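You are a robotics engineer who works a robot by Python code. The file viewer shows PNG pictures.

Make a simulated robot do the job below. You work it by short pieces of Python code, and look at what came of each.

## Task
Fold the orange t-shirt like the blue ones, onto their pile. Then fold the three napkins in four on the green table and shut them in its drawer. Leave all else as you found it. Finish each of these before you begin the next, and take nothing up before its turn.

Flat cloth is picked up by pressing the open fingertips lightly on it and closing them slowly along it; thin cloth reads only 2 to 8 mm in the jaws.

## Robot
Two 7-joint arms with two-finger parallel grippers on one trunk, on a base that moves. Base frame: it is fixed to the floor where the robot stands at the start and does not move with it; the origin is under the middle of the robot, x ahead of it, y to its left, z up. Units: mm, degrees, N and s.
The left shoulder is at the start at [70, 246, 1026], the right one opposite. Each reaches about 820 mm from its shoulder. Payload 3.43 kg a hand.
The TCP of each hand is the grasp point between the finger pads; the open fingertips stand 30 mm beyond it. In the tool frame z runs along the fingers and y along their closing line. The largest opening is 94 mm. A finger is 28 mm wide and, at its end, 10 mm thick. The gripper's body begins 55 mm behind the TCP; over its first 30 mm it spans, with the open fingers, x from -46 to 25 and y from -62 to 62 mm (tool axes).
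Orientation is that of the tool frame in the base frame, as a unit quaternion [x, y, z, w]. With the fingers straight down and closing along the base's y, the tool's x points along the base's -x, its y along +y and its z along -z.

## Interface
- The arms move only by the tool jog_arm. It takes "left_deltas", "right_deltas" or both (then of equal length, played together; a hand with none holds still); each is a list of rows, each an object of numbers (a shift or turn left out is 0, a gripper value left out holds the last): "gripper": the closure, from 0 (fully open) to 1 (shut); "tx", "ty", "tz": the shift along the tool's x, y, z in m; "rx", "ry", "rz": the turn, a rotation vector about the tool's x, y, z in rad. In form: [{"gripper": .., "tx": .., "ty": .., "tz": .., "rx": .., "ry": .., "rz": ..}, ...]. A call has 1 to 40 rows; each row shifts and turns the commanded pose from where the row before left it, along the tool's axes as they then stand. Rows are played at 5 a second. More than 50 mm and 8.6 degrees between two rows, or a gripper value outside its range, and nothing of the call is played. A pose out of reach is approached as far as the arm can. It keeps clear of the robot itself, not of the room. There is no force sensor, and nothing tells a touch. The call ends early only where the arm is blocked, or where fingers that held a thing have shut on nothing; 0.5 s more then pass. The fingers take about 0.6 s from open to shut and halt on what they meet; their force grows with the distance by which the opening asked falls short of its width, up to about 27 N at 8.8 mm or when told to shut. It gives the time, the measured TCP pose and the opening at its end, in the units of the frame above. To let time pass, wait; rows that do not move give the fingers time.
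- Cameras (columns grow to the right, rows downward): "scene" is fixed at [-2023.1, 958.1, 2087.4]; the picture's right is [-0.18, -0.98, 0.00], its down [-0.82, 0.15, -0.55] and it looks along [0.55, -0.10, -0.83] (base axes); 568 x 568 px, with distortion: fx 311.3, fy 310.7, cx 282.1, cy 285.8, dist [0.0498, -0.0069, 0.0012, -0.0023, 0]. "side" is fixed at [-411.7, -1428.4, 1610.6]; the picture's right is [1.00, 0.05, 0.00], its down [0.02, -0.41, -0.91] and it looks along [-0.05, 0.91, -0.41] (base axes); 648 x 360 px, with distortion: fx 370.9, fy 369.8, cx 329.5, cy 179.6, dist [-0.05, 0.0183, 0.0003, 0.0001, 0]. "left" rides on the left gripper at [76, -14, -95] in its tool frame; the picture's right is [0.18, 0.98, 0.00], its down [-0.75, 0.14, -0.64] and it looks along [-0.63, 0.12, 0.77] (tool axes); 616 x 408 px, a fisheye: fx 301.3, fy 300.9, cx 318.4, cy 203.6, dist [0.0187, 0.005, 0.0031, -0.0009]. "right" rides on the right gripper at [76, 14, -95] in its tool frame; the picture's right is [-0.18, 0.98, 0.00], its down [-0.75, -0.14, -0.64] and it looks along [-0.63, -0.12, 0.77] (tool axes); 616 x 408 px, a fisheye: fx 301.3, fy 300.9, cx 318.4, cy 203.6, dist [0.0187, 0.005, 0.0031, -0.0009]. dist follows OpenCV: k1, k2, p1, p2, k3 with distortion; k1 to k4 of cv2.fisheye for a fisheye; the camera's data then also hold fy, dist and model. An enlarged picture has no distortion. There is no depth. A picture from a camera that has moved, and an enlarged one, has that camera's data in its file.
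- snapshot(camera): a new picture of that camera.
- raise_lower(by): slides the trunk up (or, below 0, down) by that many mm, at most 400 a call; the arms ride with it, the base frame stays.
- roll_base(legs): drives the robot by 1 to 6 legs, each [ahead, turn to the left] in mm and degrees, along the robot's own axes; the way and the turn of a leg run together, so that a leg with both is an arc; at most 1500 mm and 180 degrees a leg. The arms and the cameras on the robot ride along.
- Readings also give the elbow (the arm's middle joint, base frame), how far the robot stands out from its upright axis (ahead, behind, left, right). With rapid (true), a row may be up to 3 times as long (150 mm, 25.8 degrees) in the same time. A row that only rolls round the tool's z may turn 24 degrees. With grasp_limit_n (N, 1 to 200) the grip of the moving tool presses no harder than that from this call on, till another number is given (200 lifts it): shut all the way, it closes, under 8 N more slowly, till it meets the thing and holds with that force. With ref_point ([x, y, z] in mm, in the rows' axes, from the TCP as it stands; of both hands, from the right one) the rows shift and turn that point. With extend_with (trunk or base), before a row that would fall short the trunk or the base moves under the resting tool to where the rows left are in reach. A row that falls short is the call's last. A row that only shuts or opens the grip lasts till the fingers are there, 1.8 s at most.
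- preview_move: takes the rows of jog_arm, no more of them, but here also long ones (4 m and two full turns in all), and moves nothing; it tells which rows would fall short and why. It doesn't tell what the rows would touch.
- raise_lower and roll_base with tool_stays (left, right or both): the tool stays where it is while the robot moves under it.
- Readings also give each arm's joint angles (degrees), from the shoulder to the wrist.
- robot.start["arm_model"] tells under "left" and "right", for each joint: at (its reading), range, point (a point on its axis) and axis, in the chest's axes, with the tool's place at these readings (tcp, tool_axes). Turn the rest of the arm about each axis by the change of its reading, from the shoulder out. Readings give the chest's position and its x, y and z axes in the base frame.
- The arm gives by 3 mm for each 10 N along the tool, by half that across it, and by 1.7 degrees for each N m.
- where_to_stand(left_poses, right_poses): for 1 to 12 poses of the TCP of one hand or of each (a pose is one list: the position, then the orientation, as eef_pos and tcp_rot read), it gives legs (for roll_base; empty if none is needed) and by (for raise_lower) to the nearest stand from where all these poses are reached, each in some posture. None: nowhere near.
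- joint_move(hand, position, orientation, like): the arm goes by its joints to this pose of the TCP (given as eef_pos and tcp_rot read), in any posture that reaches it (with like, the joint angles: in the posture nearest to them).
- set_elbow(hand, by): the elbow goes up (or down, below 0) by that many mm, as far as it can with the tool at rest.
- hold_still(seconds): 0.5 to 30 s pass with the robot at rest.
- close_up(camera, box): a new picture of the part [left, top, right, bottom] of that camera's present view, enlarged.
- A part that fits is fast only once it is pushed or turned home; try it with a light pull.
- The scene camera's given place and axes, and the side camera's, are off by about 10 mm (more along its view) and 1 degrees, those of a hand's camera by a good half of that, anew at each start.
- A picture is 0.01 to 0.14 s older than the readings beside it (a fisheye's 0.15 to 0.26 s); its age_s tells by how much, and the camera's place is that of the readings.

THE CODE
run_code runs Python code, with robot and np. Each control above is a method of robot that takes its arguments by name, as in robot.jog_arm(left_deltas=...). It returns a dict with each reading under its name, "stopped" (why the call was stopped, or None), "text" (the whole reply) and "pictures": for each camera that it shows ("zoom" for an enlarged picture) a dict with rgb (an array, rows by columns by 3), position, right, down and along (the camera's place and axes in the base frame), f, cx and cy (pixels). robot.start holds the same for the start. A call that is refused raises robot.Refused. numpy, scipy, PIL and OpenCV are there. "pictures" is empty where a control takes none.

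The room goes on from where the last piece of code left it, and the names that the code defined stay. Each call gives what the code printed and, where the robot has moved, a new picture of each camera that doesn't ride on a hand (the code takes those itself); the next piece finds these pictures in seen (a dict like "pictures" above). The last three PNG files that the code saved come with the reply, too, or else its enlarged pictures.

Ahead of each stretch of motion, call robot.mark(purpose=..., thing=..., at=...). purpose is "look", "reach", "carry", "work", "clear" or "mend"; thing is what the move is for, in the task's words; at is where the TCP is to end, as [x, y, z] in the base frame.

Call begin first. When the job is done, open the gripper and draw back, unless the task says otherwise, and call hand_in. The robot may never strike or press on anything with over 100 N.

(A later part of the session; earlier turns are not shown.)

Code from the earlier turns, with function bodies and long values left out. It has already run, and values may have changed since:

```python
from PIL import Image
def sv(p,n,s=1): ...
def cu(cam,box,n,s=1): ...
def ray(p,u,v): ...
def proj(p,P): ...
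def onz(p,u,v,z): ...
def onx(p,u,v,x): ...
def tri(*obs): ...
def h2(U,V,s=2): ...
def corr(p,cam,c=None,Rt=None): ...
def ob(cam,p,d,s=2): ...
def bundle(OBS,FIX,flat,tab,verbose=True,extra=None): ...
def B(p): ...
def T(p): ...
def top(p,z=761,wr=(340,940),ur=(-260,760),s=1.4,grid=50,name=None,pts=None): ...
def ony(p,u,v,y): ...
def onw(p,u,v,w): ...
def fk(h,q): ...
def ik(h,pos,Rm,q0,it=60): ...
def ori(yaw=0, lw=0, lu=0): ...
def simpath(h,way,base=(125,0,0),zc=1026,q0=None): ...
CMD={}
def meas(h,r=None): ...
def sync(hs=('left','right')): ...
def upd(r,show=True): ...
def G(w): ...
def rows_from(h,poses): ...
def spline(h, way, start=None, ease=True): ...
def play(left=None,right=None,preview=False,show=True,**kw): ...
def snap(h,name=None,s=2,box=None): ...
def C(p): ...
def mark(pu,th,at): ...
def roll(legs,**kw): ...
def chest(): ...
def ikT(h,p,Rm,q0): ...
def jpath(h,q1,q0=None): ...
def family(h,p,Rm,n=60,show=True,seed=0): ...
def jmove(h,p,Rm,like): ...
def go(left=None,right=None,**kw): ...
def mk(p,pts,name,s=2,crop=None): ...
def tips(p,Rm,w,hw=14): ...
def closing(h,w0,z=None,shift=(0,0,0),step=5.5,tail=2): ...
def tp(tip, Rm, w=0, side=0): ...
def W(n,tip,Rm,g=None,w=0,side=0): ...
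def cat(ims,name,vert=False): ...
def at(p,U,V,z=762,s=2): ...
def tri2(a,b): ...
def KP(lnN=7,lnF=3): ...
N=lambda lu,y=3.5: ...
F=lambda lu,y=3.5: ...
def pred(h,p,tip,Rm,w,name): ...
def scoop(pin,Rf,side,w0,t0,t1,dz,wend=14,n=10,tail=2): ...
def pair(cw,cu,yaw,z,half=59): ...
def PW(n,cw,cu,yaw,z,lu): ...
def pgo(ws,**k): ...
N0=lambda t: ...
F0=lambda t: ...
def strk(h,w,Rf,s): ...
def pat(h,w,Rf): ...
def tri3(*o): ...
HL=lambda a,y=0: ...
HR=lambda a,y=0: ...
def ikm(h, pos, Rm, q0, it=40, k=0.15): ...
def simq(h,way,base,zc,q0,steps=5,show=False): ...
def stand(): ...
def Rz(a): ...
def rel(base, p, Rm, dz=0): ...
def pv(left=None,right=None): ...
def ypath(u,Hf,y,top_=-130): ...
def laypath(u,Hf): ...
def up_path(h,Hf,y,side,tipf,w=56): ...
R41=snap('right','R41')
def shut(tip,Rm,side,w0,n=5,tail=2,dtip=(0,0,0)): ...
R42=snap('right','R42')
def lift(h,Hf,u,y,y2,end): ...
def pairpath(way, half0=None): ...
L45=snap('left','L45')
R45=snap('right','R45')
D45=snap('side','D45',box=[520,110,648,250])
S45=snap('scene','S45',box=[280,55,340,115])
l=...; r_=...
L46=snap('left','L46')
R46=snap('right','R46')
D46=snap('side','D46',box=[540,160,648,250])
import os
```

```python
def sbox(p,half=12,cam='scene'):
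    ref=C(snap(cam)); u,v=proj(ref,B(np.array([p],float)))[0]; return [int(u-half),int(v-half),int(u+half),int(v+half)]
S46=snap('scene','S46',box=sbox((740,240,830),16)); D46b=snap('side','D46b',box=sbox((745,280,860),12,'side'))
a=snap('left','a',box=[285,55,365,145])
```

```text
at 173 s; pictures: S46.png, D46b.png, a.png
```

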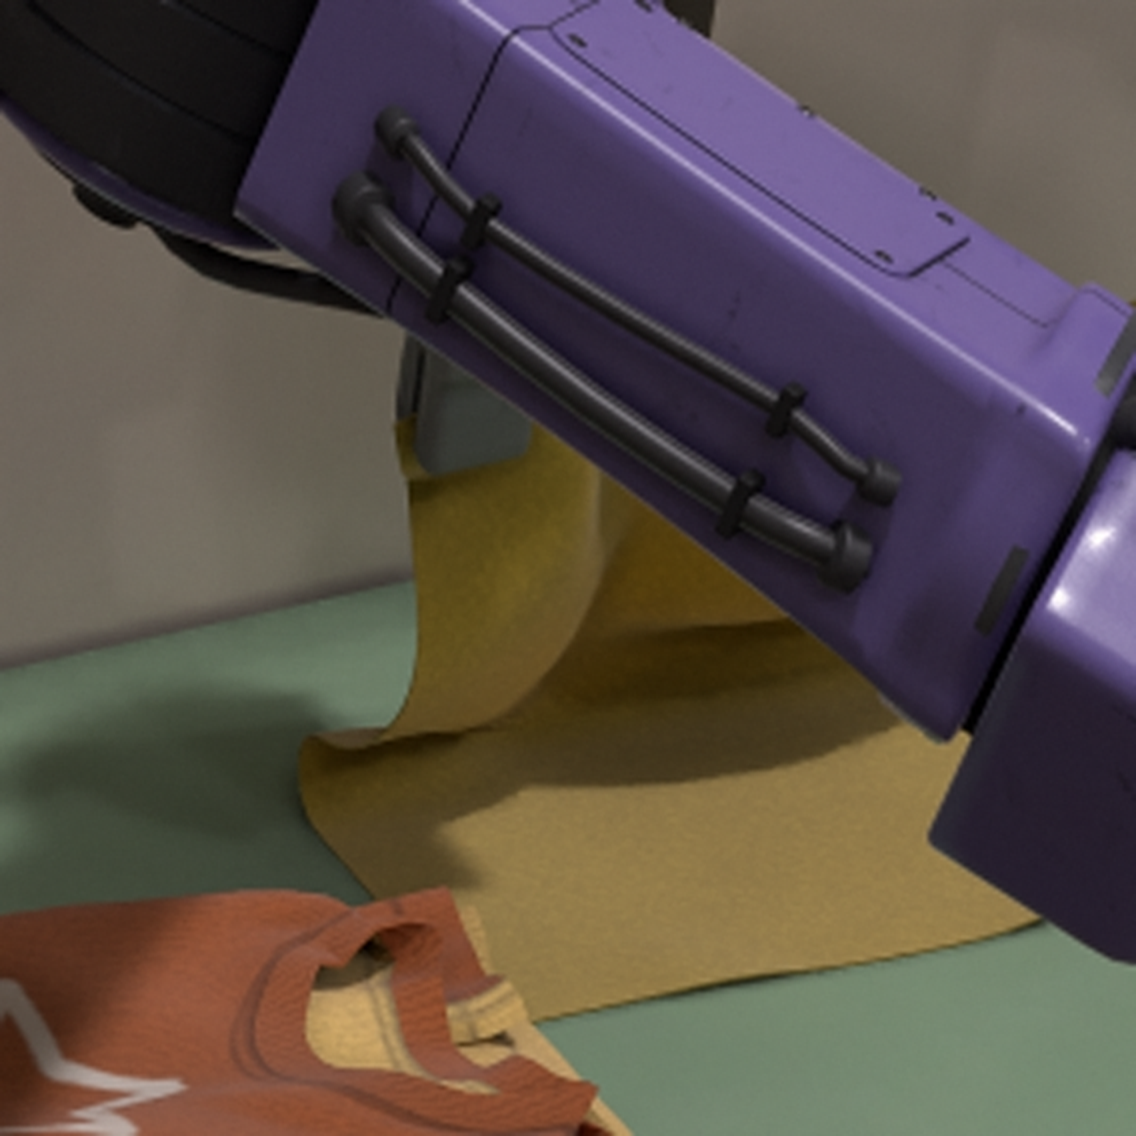

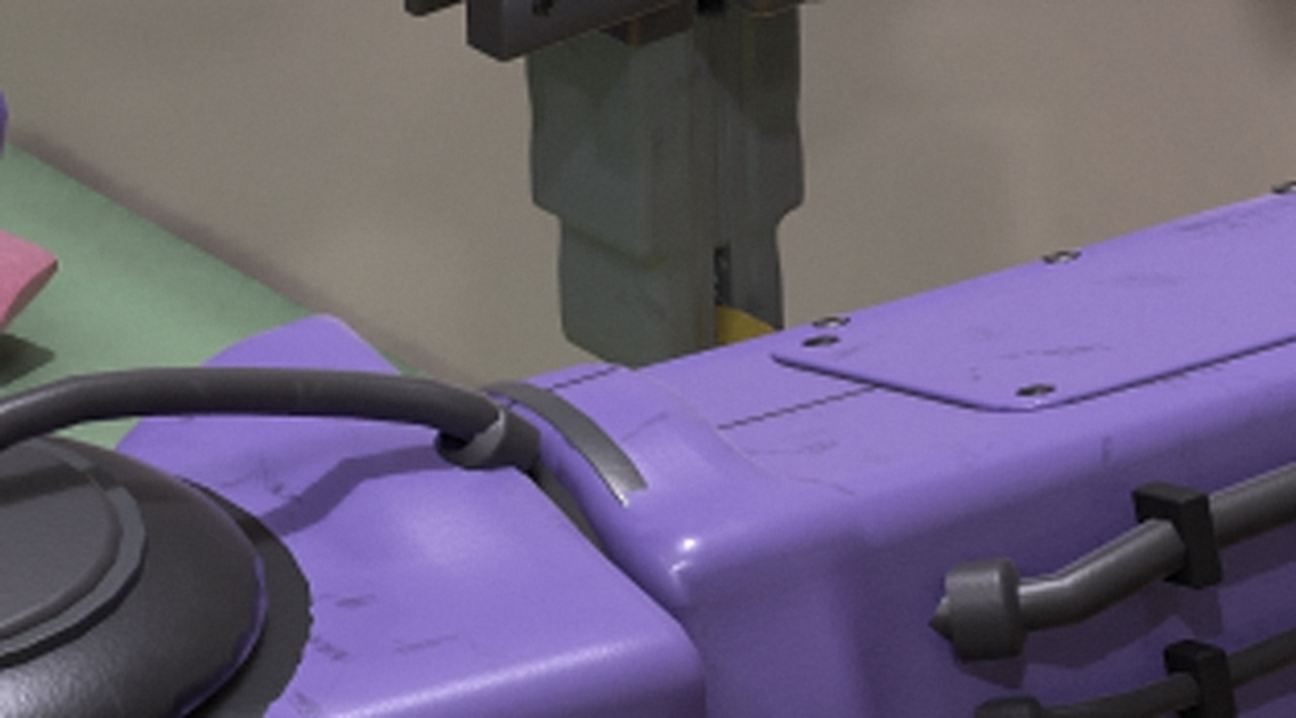

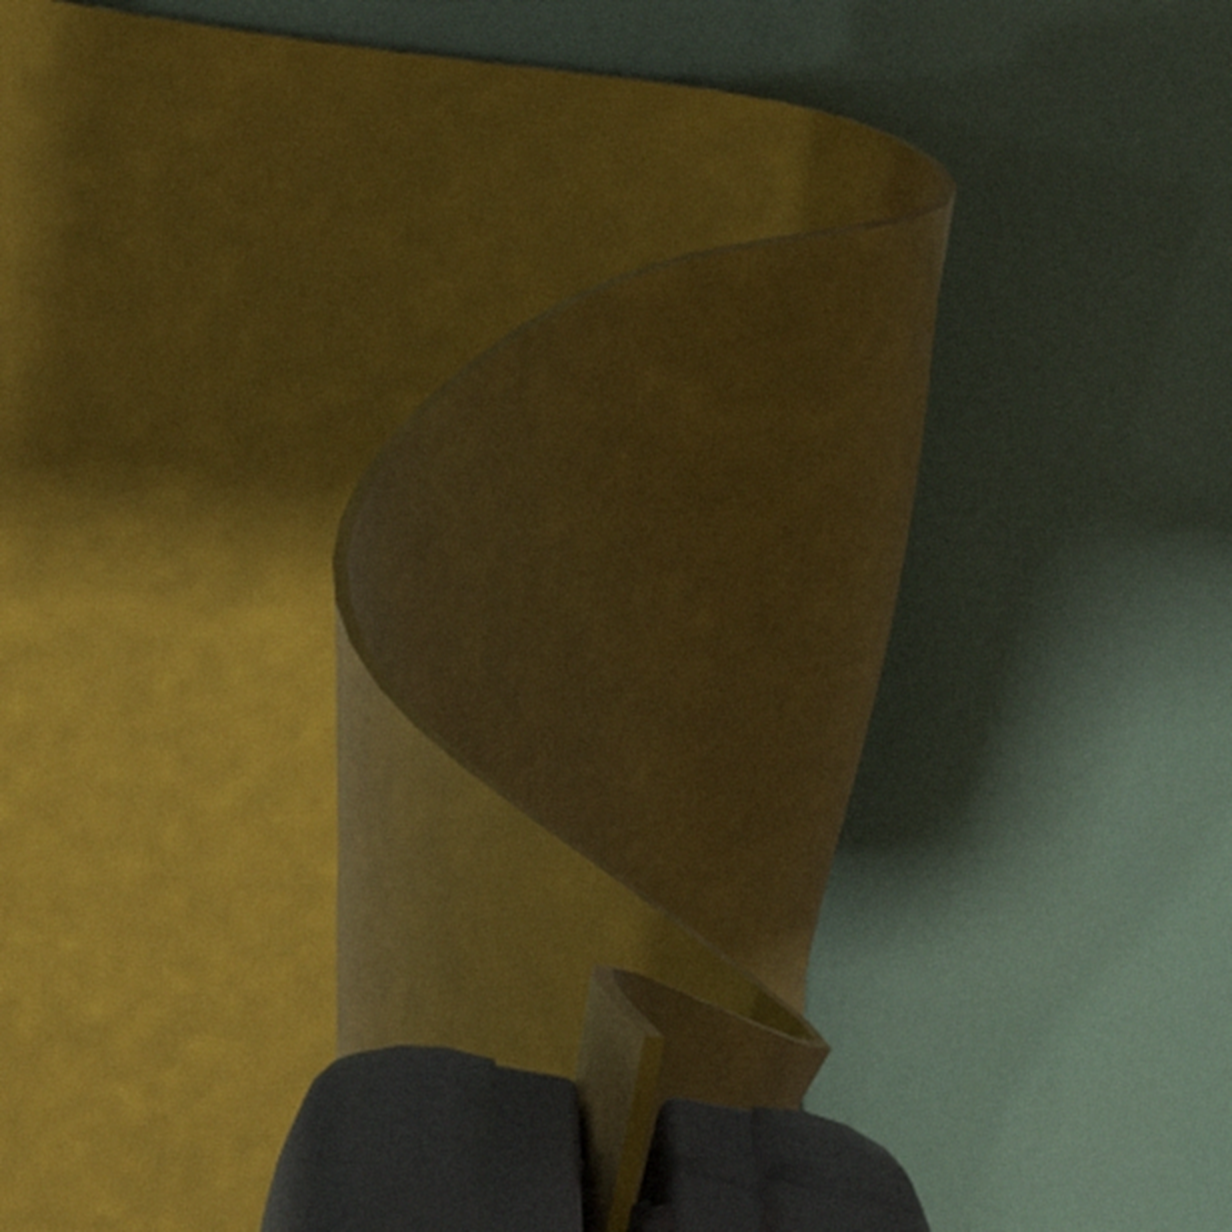

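```python
mark('work','yellow napkin',(662,170,795))
l,r_=pairpath([(4,706,166,832,-2,118,-22,-1.5,-1.5),(4,683,169,790,-3,120,-27,-2.5,-2.5),(3,677,169.5,769,-3,120.5,-29,-2.5,-2.5)])
go(l,r_)
L47=snap('left','L47'); R47=snap('right','R47'); D47=snap('side','D47',box=[540,175,610,225])
```

```text
t 175.6 stopped None base [145.   45.1] -0.8 chest z 1024.3
  left [668.1 289.6 795.9] err [-0.7 -0.8  0.7] 0.3 w 1.9 q [121, 60, 45, 120, -98, -60, -7] elb [ 371.  527. 1090.]
  right [655.3  50.2 796.1] err [-0.8  0.4  0.9] 0.3 w 1.9 q [107, 13, 64, 102, -87, -78, 30] elb [ 490. -246. 1095.]
at 176 s; pictures: scene, side, L47.png, R47.png, D47.png
```

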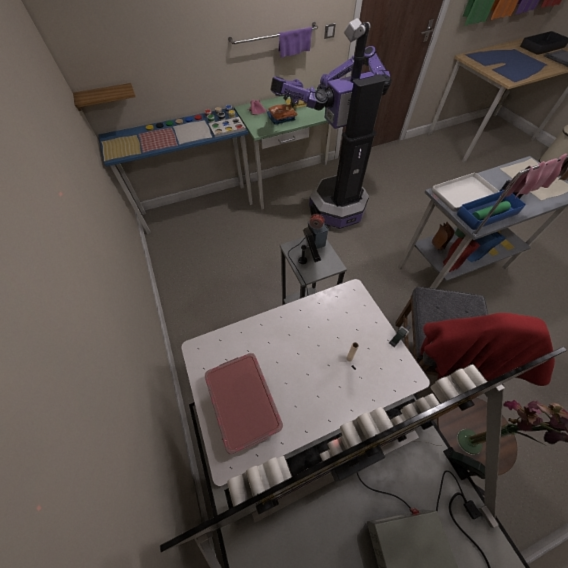

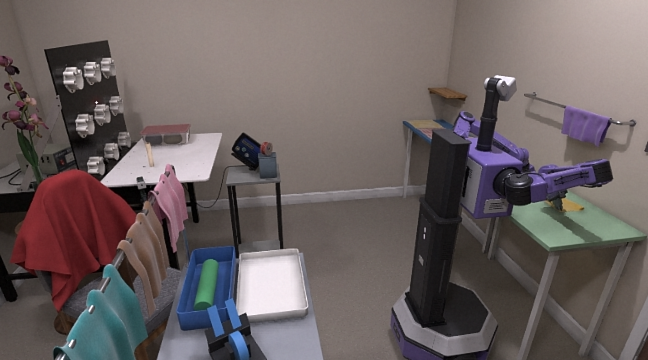

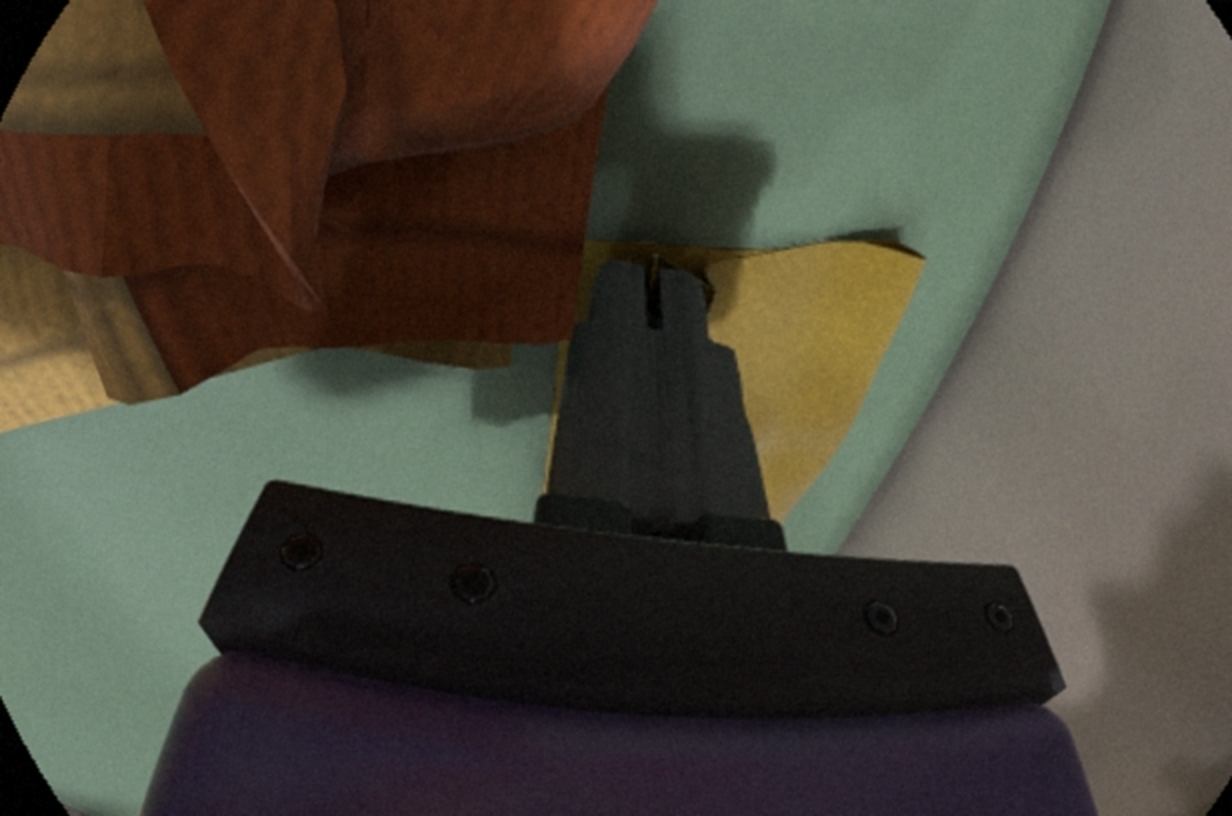

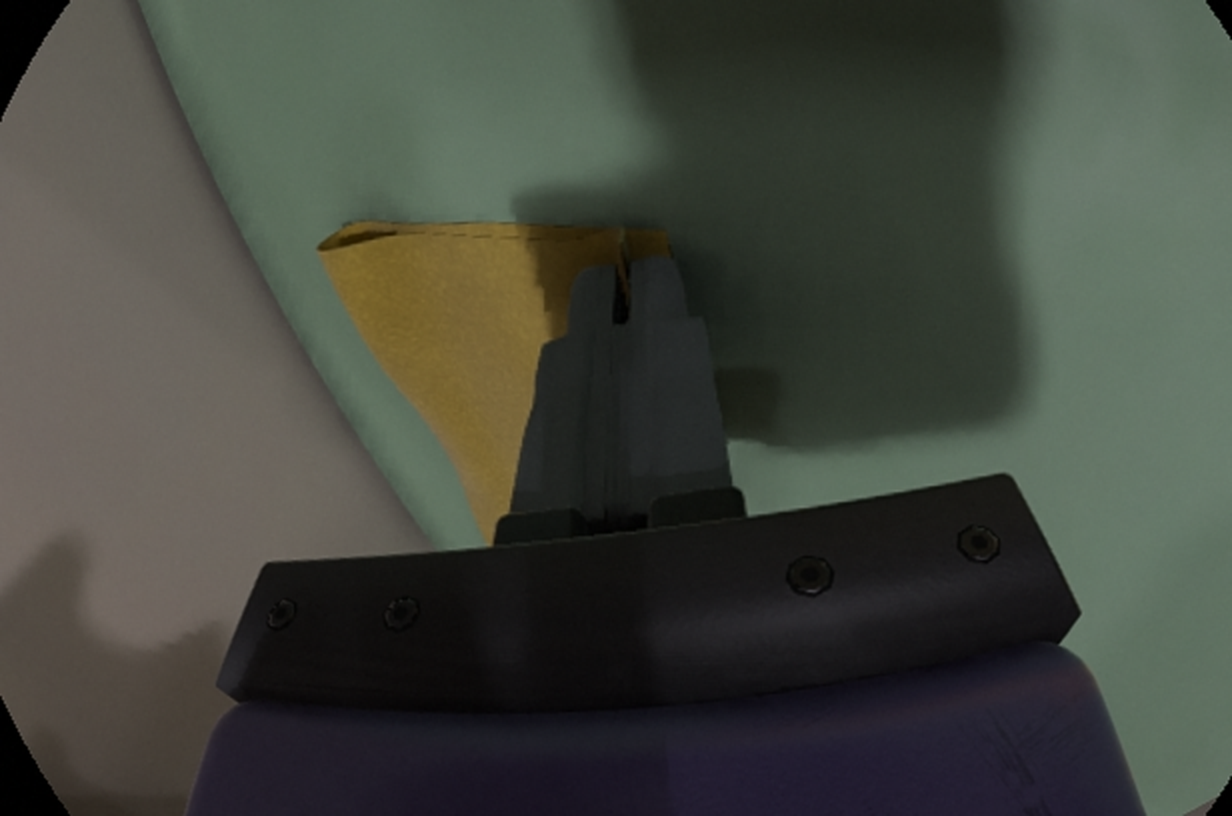

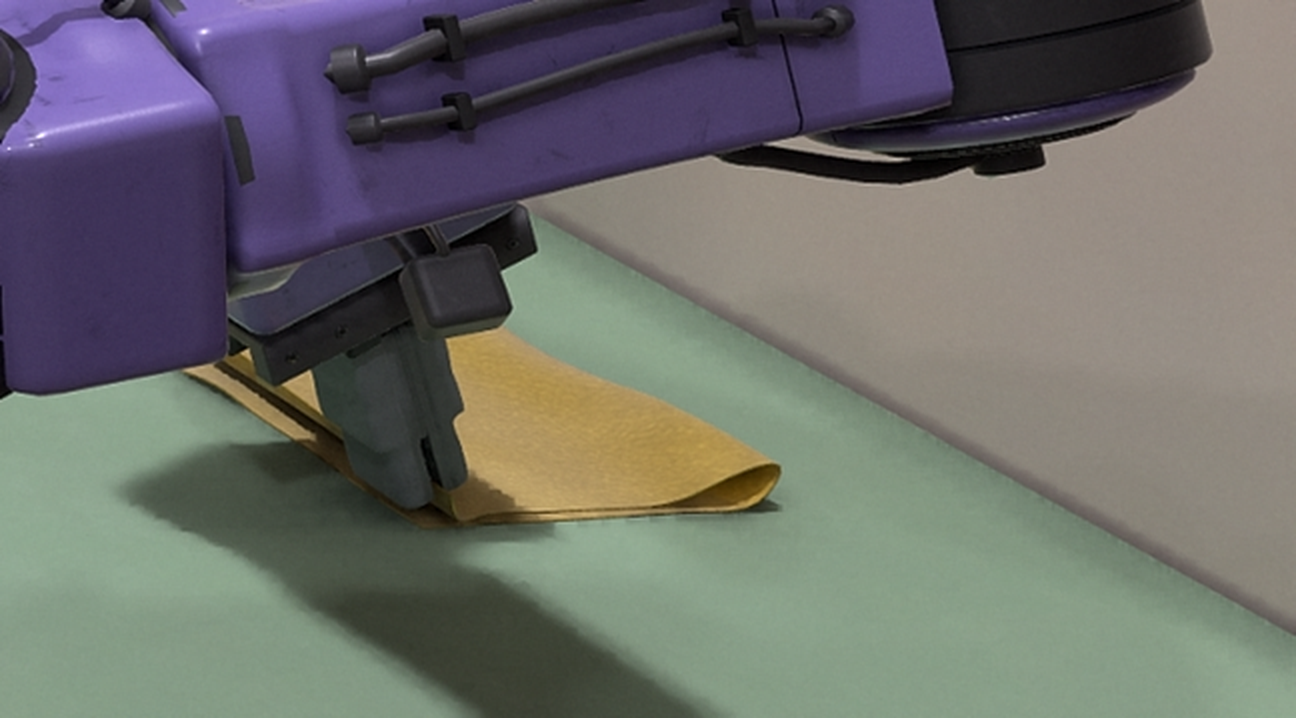

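```python
def tipnow(h): p,Rm=CMD[h]; return p+Rm[:,2]*30
def release1(h,Hf,y,side,back=14):
    t=tipnow(h); d=Rz(y)@[-1,0,0]
    return spline(h,[W(2,t+[0,0,1],Hf(-22,y),G(16),16,side),W(2,t+d*back*.4+[0,0,-1],Hf(-10,y),G(30),30,side),W(2,t+d*back+[0,0,-1],Hf(-2,y),G(32),32,side),W(3,t+d*back+[0,0,45],Hf(0,y),G(34),34,side)])
mark('clear','yellow napkin',(650,170,845))
l=release1('left',HL,-2.5,1); r_=release1('right',HR,-2.5,-1)
go(l,r_)
mark('reach','yellow napkin',(725,50,860))
l=spline('left',[W(5,(680,215,850),ori(-62,-4,0),G(40)),W(8,(728,52,832),ori(-2,-4,0),G(44))])
r_=spline('right',[W(10,(640,-120,900),HR(-15,0),G(56))])
play(l,r_,preview=True); go(l,r_)
L48=snap('left','L48'); R48=snap('right','R48'); D48=snap('side','D48',box=[540,175,610,225])
```

```text
t 178.0 stopped None base [145.   45.1] -0.8 chest z 1023.4
  left [652.2 291.5 845. ] err [-0.1  0.4  1. ] 0.1 w 33.6 q [125, 49, 48, 103, -45, -86, -24] elb [ 399.  492. 1127.]
  right [639.3  50.8 844.6] err [-0.5  0.3  0.6] 0.2 w 33.3 q [106, 13, 73, 86, -45, -94, 9] elb [ 490. -244. 1095.]
left_deltas 13 rows, max 26.4 7.5
right_deltas 13 rows, max 25.4 1.5
every row is in reach
t 181.1 stopped None base [145.   45.1] -0.8 chest z 1024.5
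  left [725.9  51.2 862. ] err [ 0.  -0.8  0.1] 0.2 w 43.5 q [122, -1, 43, 68, -20, -76, 65] elb [ 473.  261. 1159.]
  right [ 632.  -120.2  929.4] err [-0.2 -0.2  0.4] 0.2 w 56.3 q [119, 48, 72, 114, -55, -96, 2] elb [ 400. -402. 1122.]
at 181 s; pictures: scene, side, L48.png, R48.png, D48.png
```

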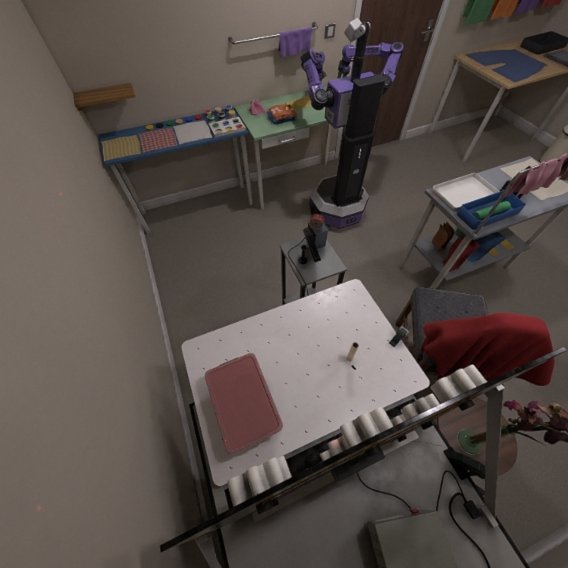

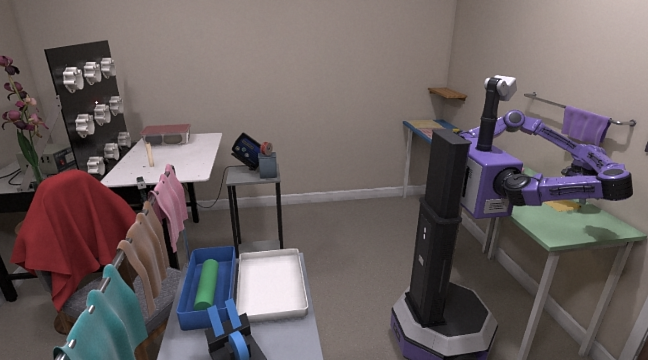

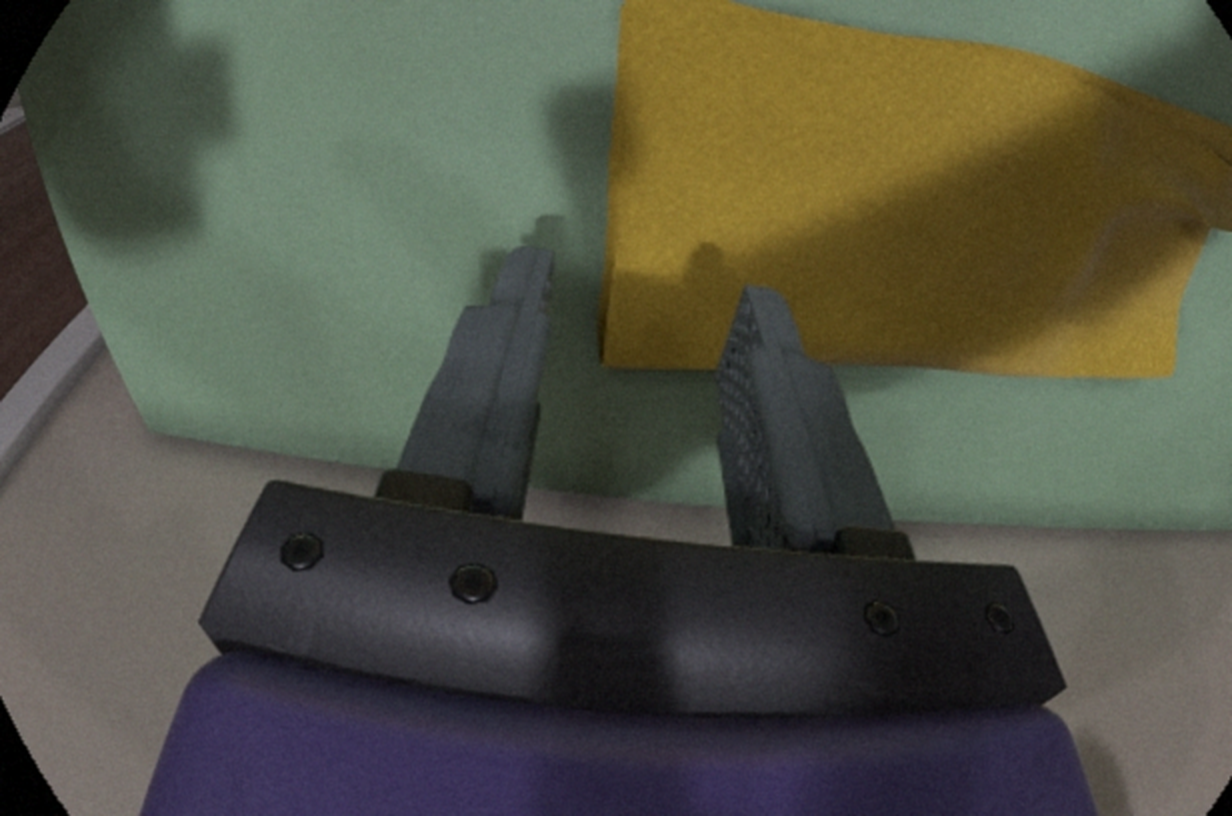

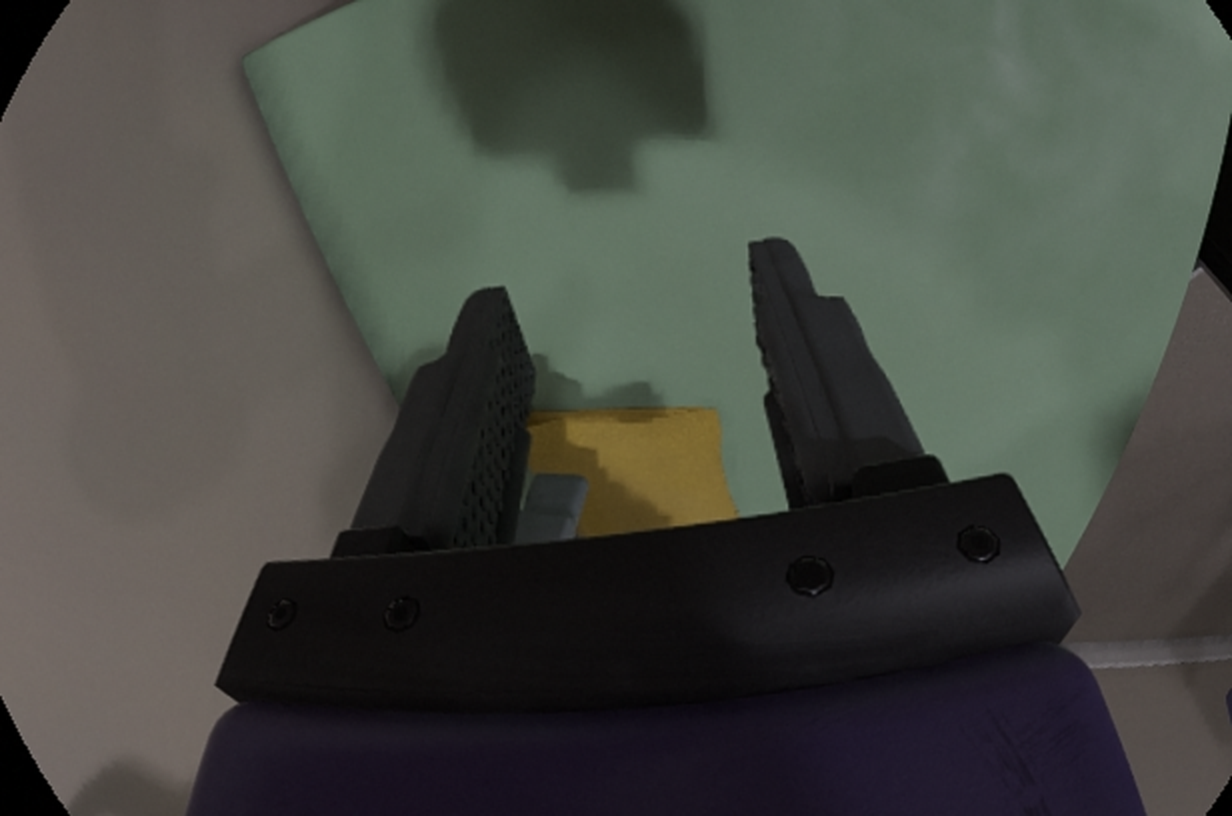

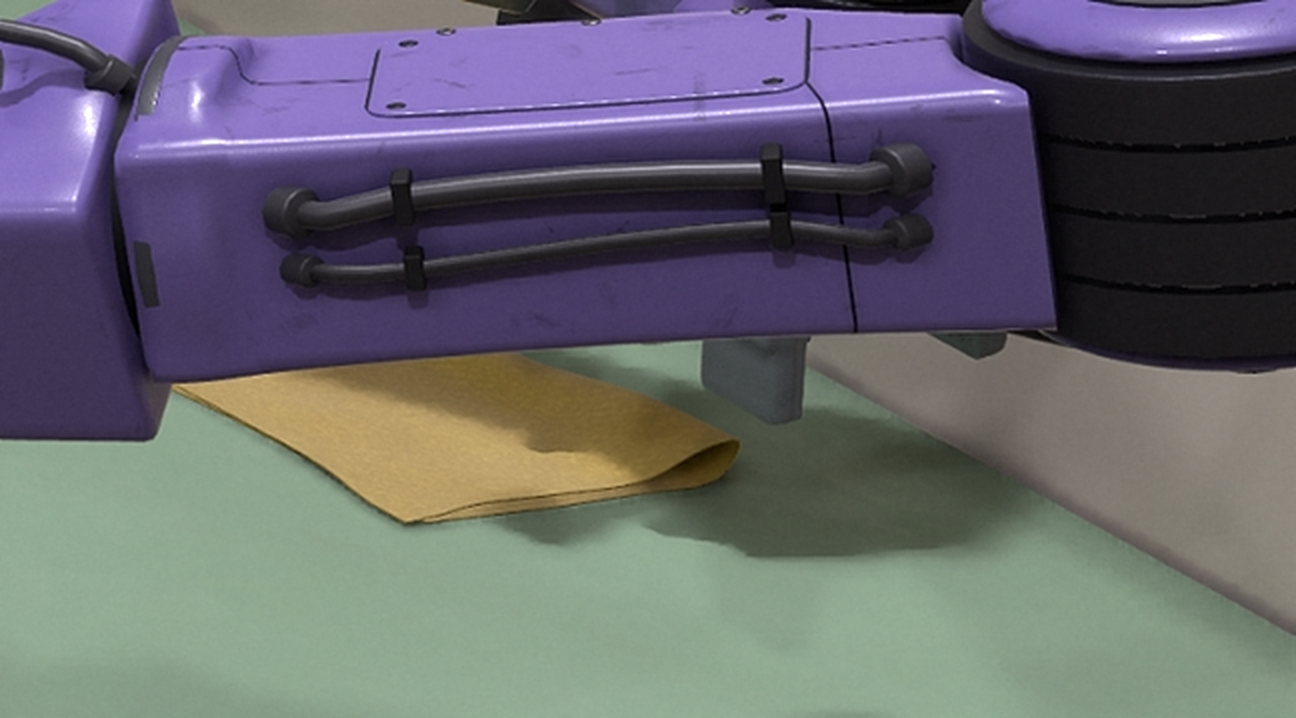

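```python
S48=snap('scene','S48',box=sbox((730,200,765),22))
a=snap('left','a',box=[500,20,616,200])
top(C(L48),763,(600,860),(-20,340),3,20,'tp')
```

```text
at 181 s; pictures: S48.png, a.png, tp.png
```

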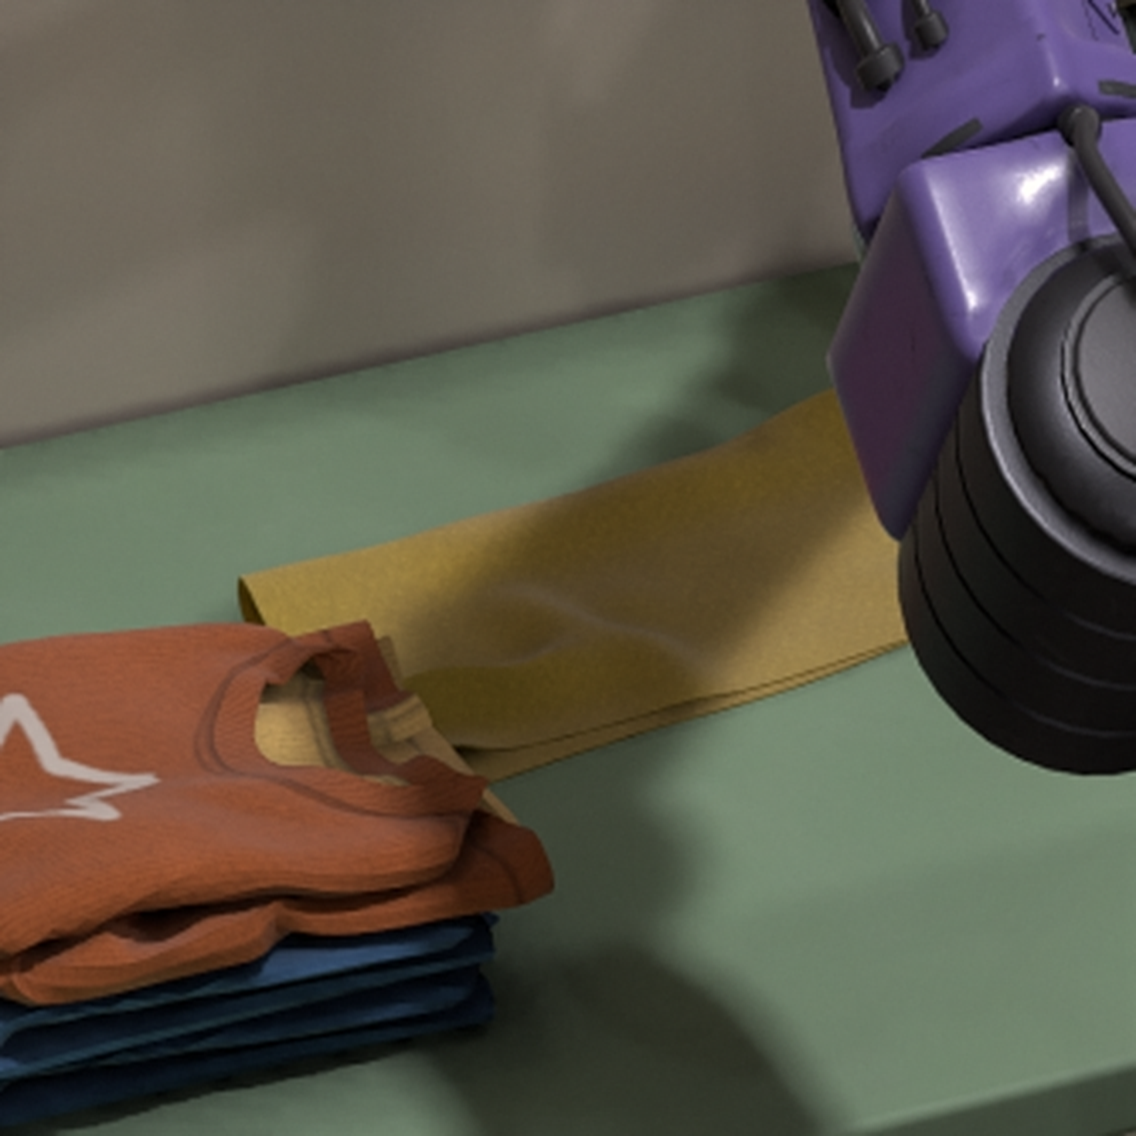

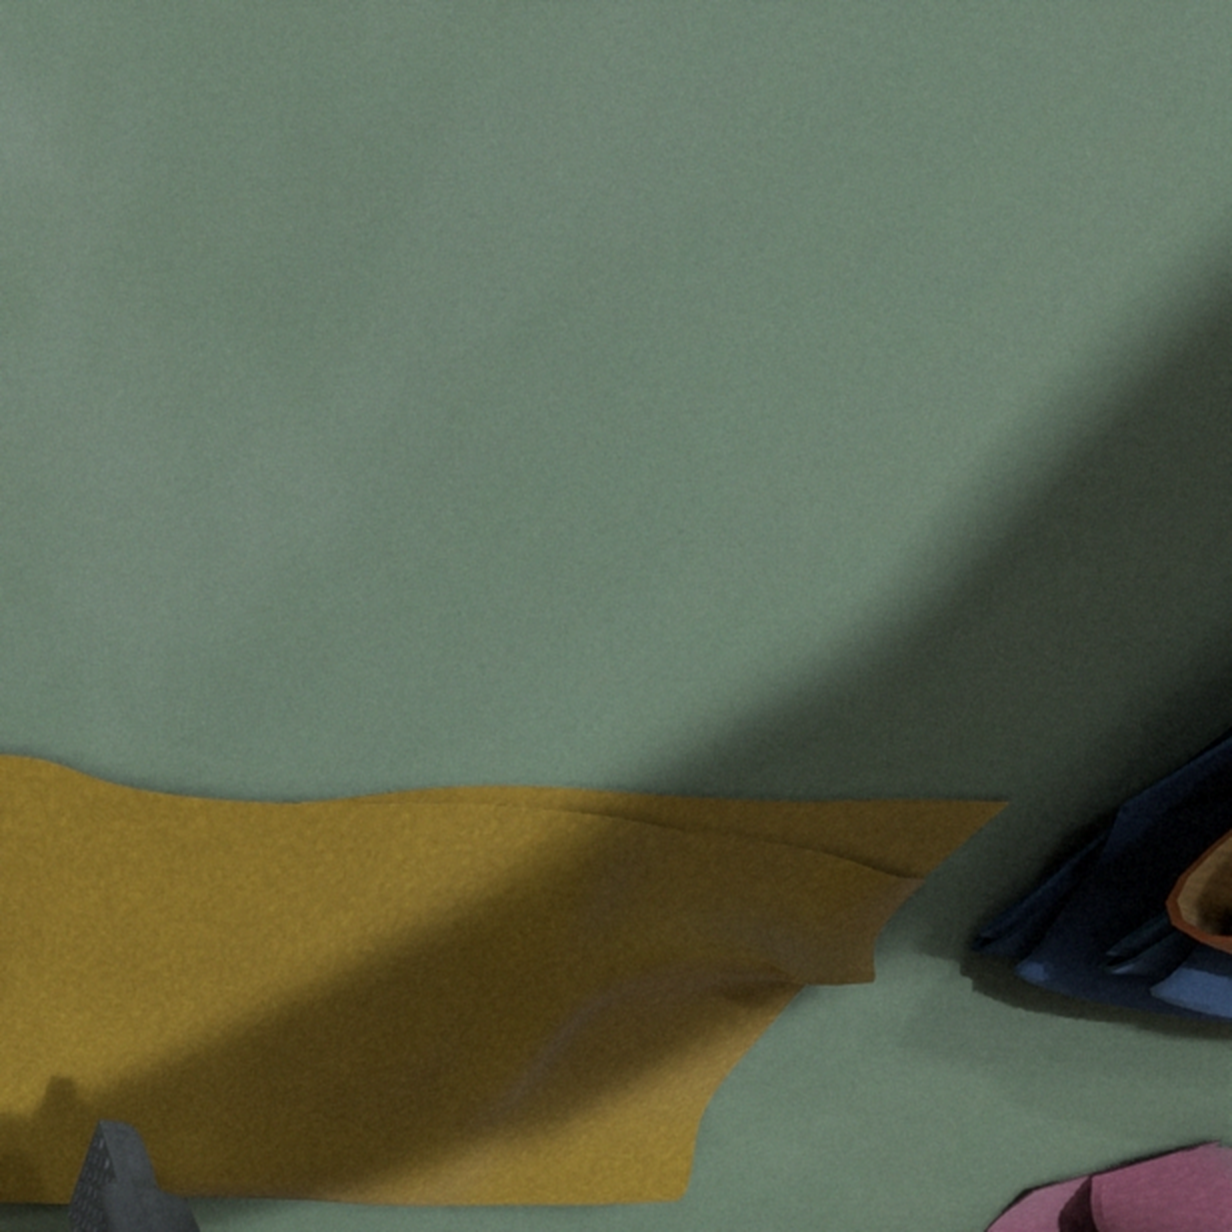

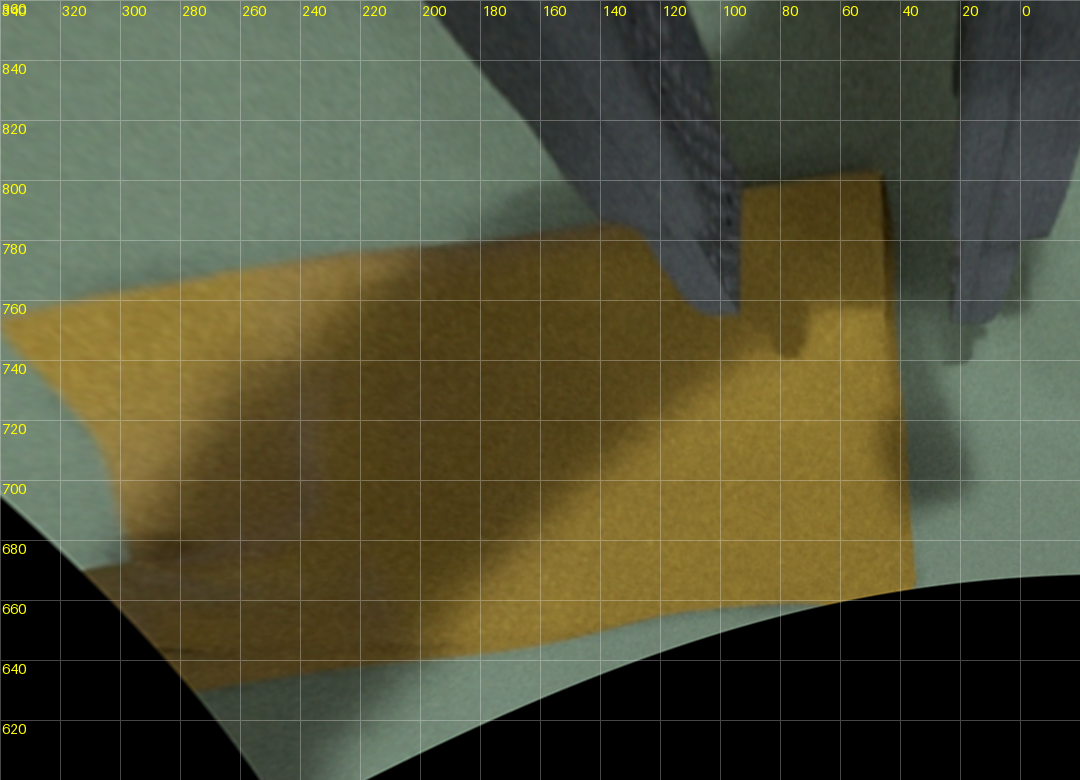

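```python
for U,V in[(490,783),(700,715),(905,645),(240,580),(460,748)]: print('scene',at(S48,U,V,761))
print('fold top',at(S48,240,580,780))
for U,V in[(405,523),(180,395),(738,445),(700,487)]: print('side',at(D48,U,V,761))
for U,V in[(1008,801),(922,879),(875,981),(690,1195),(300,801),(500,787),(0,755)]: print('left zoom',at(a,U,V,761))
print('right',at(R48,718,408,762),at(R48,530,410,762),at(R48,738,515,762))
print('table edge',at(L48,150,432,759),at(L48,1000,525,759),at(L48,1220,528,759),at(L48,50,200,759))
```

```text
scene [627.2 282.  761. ]
scene [637.8 203.9 761. ]
scene [650.4 125.4 761. ]
scene [777.7 303.9 761. ]
scene [650.8 281.9 761. ]
fold top [741.4 319.2 780. ]
side [656.4  33.7 761. ]
side [646.5 130.7 761. ]
side [814.9  65.2 761. ]
side [777.   40.1 761. ]
left zoom [626.4 300.4 761. ]
left zoom [644.1 300.3 761. ]
left zoom [669.  320.2 761. ]
left zoom [752.  347.1 761. ]
left zoom [655.  119.7 761. ]
left zoom [644.3 169.  761. ]
left zoom [658.2  40.3 761. ]
right [656.9  35.1 762. ] [781.3  41.9 762. ] [652.  134.2 762. ]
table edge [ 896.1 -219.2  759. ] [891.1 307.8 759. ] [886.2 585.3 759. ] [ 742.7 -219.7  759. ]
at 181 s; pictures: none, as the robot has not moved
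```

```python
print('fold L',tri2((S48,240,580),(L48,1173,376)),tri2((S48,240,580),(a,688,1196)))
print('fold R',tri2((D48,736,441),(L48,605,366)))
print('before release: fold L',at(L47,925,258,778),'near edge',at(L47,548,480,761),at(L47,558,350,761),'left edge',at(L47,590,241,761),at(L47,760,248,761))
print('fold R',at(R47,318,248,778),'near corner',at(R47,667,232,761))
sv(L47,'x',2); im=Image.open('x.png').crop((520,200,960,420)).resize((1320,660),Image.LANCZOS); im.save('x.png')
a2=snap('left','a2',box=[560,40,616,140])
```

```text
fold L (array([744.4, 318. , 778.5]), [0.0, 0.0]) (array([742.9, 318.4, 778.9]), [0.3, 0.3])
fold R (array([793.9,  47.5, 773.7]), [0.1, 0.1])
before release: fold L [780.1 302.9 778. ] near edge [665.9 228.  761. ] [665.6 276.9 761. ] left edge [670.9 306.5 761. ] [723.5 300.1 761. ]
fold R [787.   24.7 778. ] near corner [661.6  32.3 761. ]
at 181 s; pictures: x.png, a2.png
```

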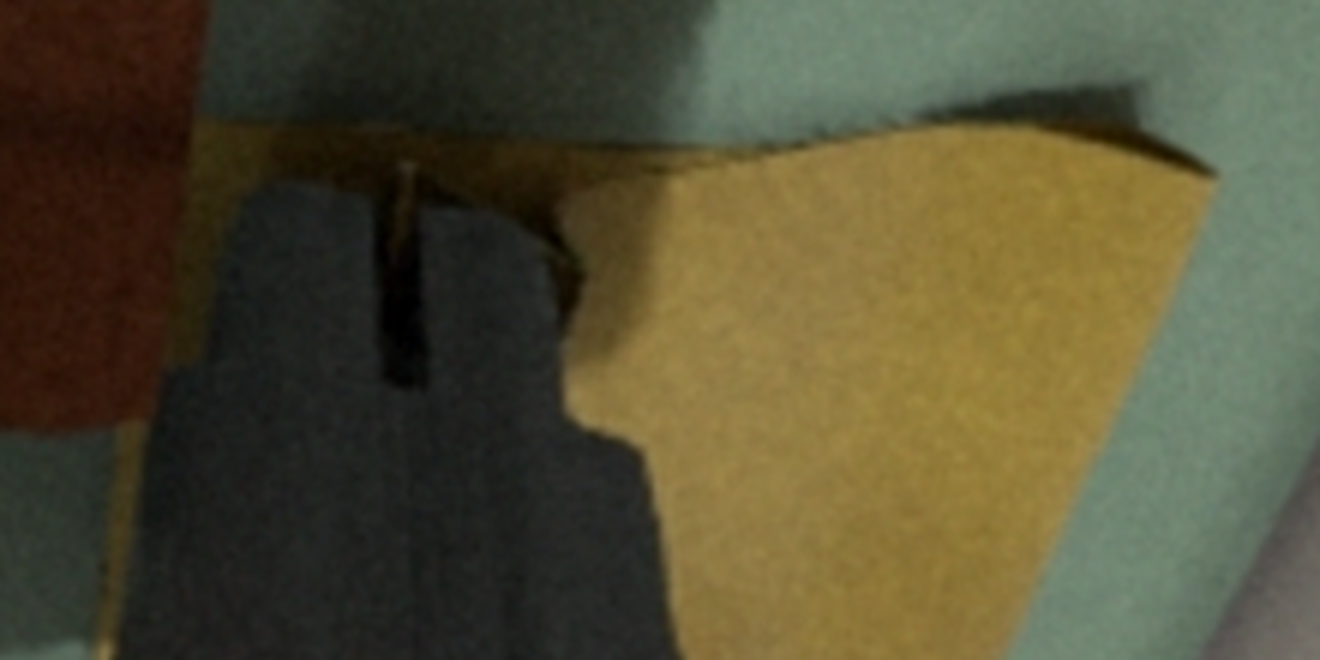

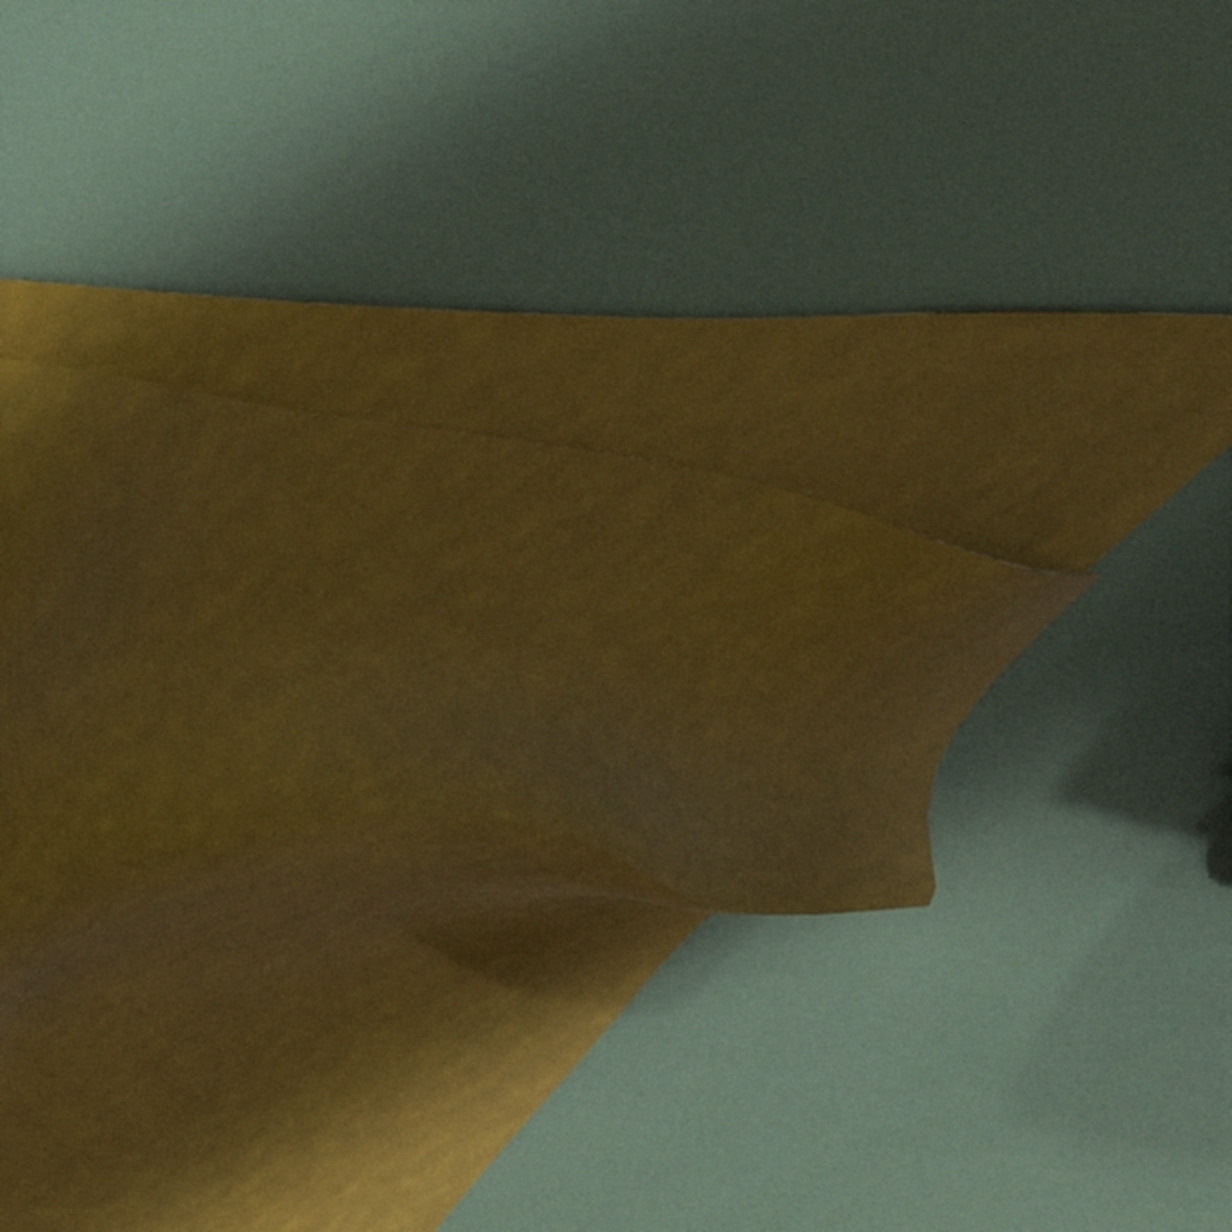

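```python
mark('mend','yellow napkin',(674,286,835))
l=spline('left',[W(6,(705,170,835),ori(-42,-2,0),G(36)),W(6,(676,286,806),ori(-81,0,0),G(30))])
go(l)
L49=snap('left','L49'); a=snap('left','a',box=[200,20,480,220])
top(C(L49),763,(600,800),(180,340),5,20,'tp')
```

```text
t 183.9 stopped None base [145.   45.1] -0.8 chest z 1024.0
  left [675.7 285.5 836.6] err [-0.3 -0.5  0.6] 0.4 w 30.7 q [123, 44, 48, 97, -44, -84, -16] elb [ 416.  474. 1127.]
  right [ 632.  -120.4  929.3] err [-0.3 -0.4  0.3] 0.2 w 56.3 q [119, 48, 72, 114, -55, -96, 2] elb [ 400. -402. 1121.]
at 184 s; pictures: scene, side, L49.png, a.png, tp.png
```

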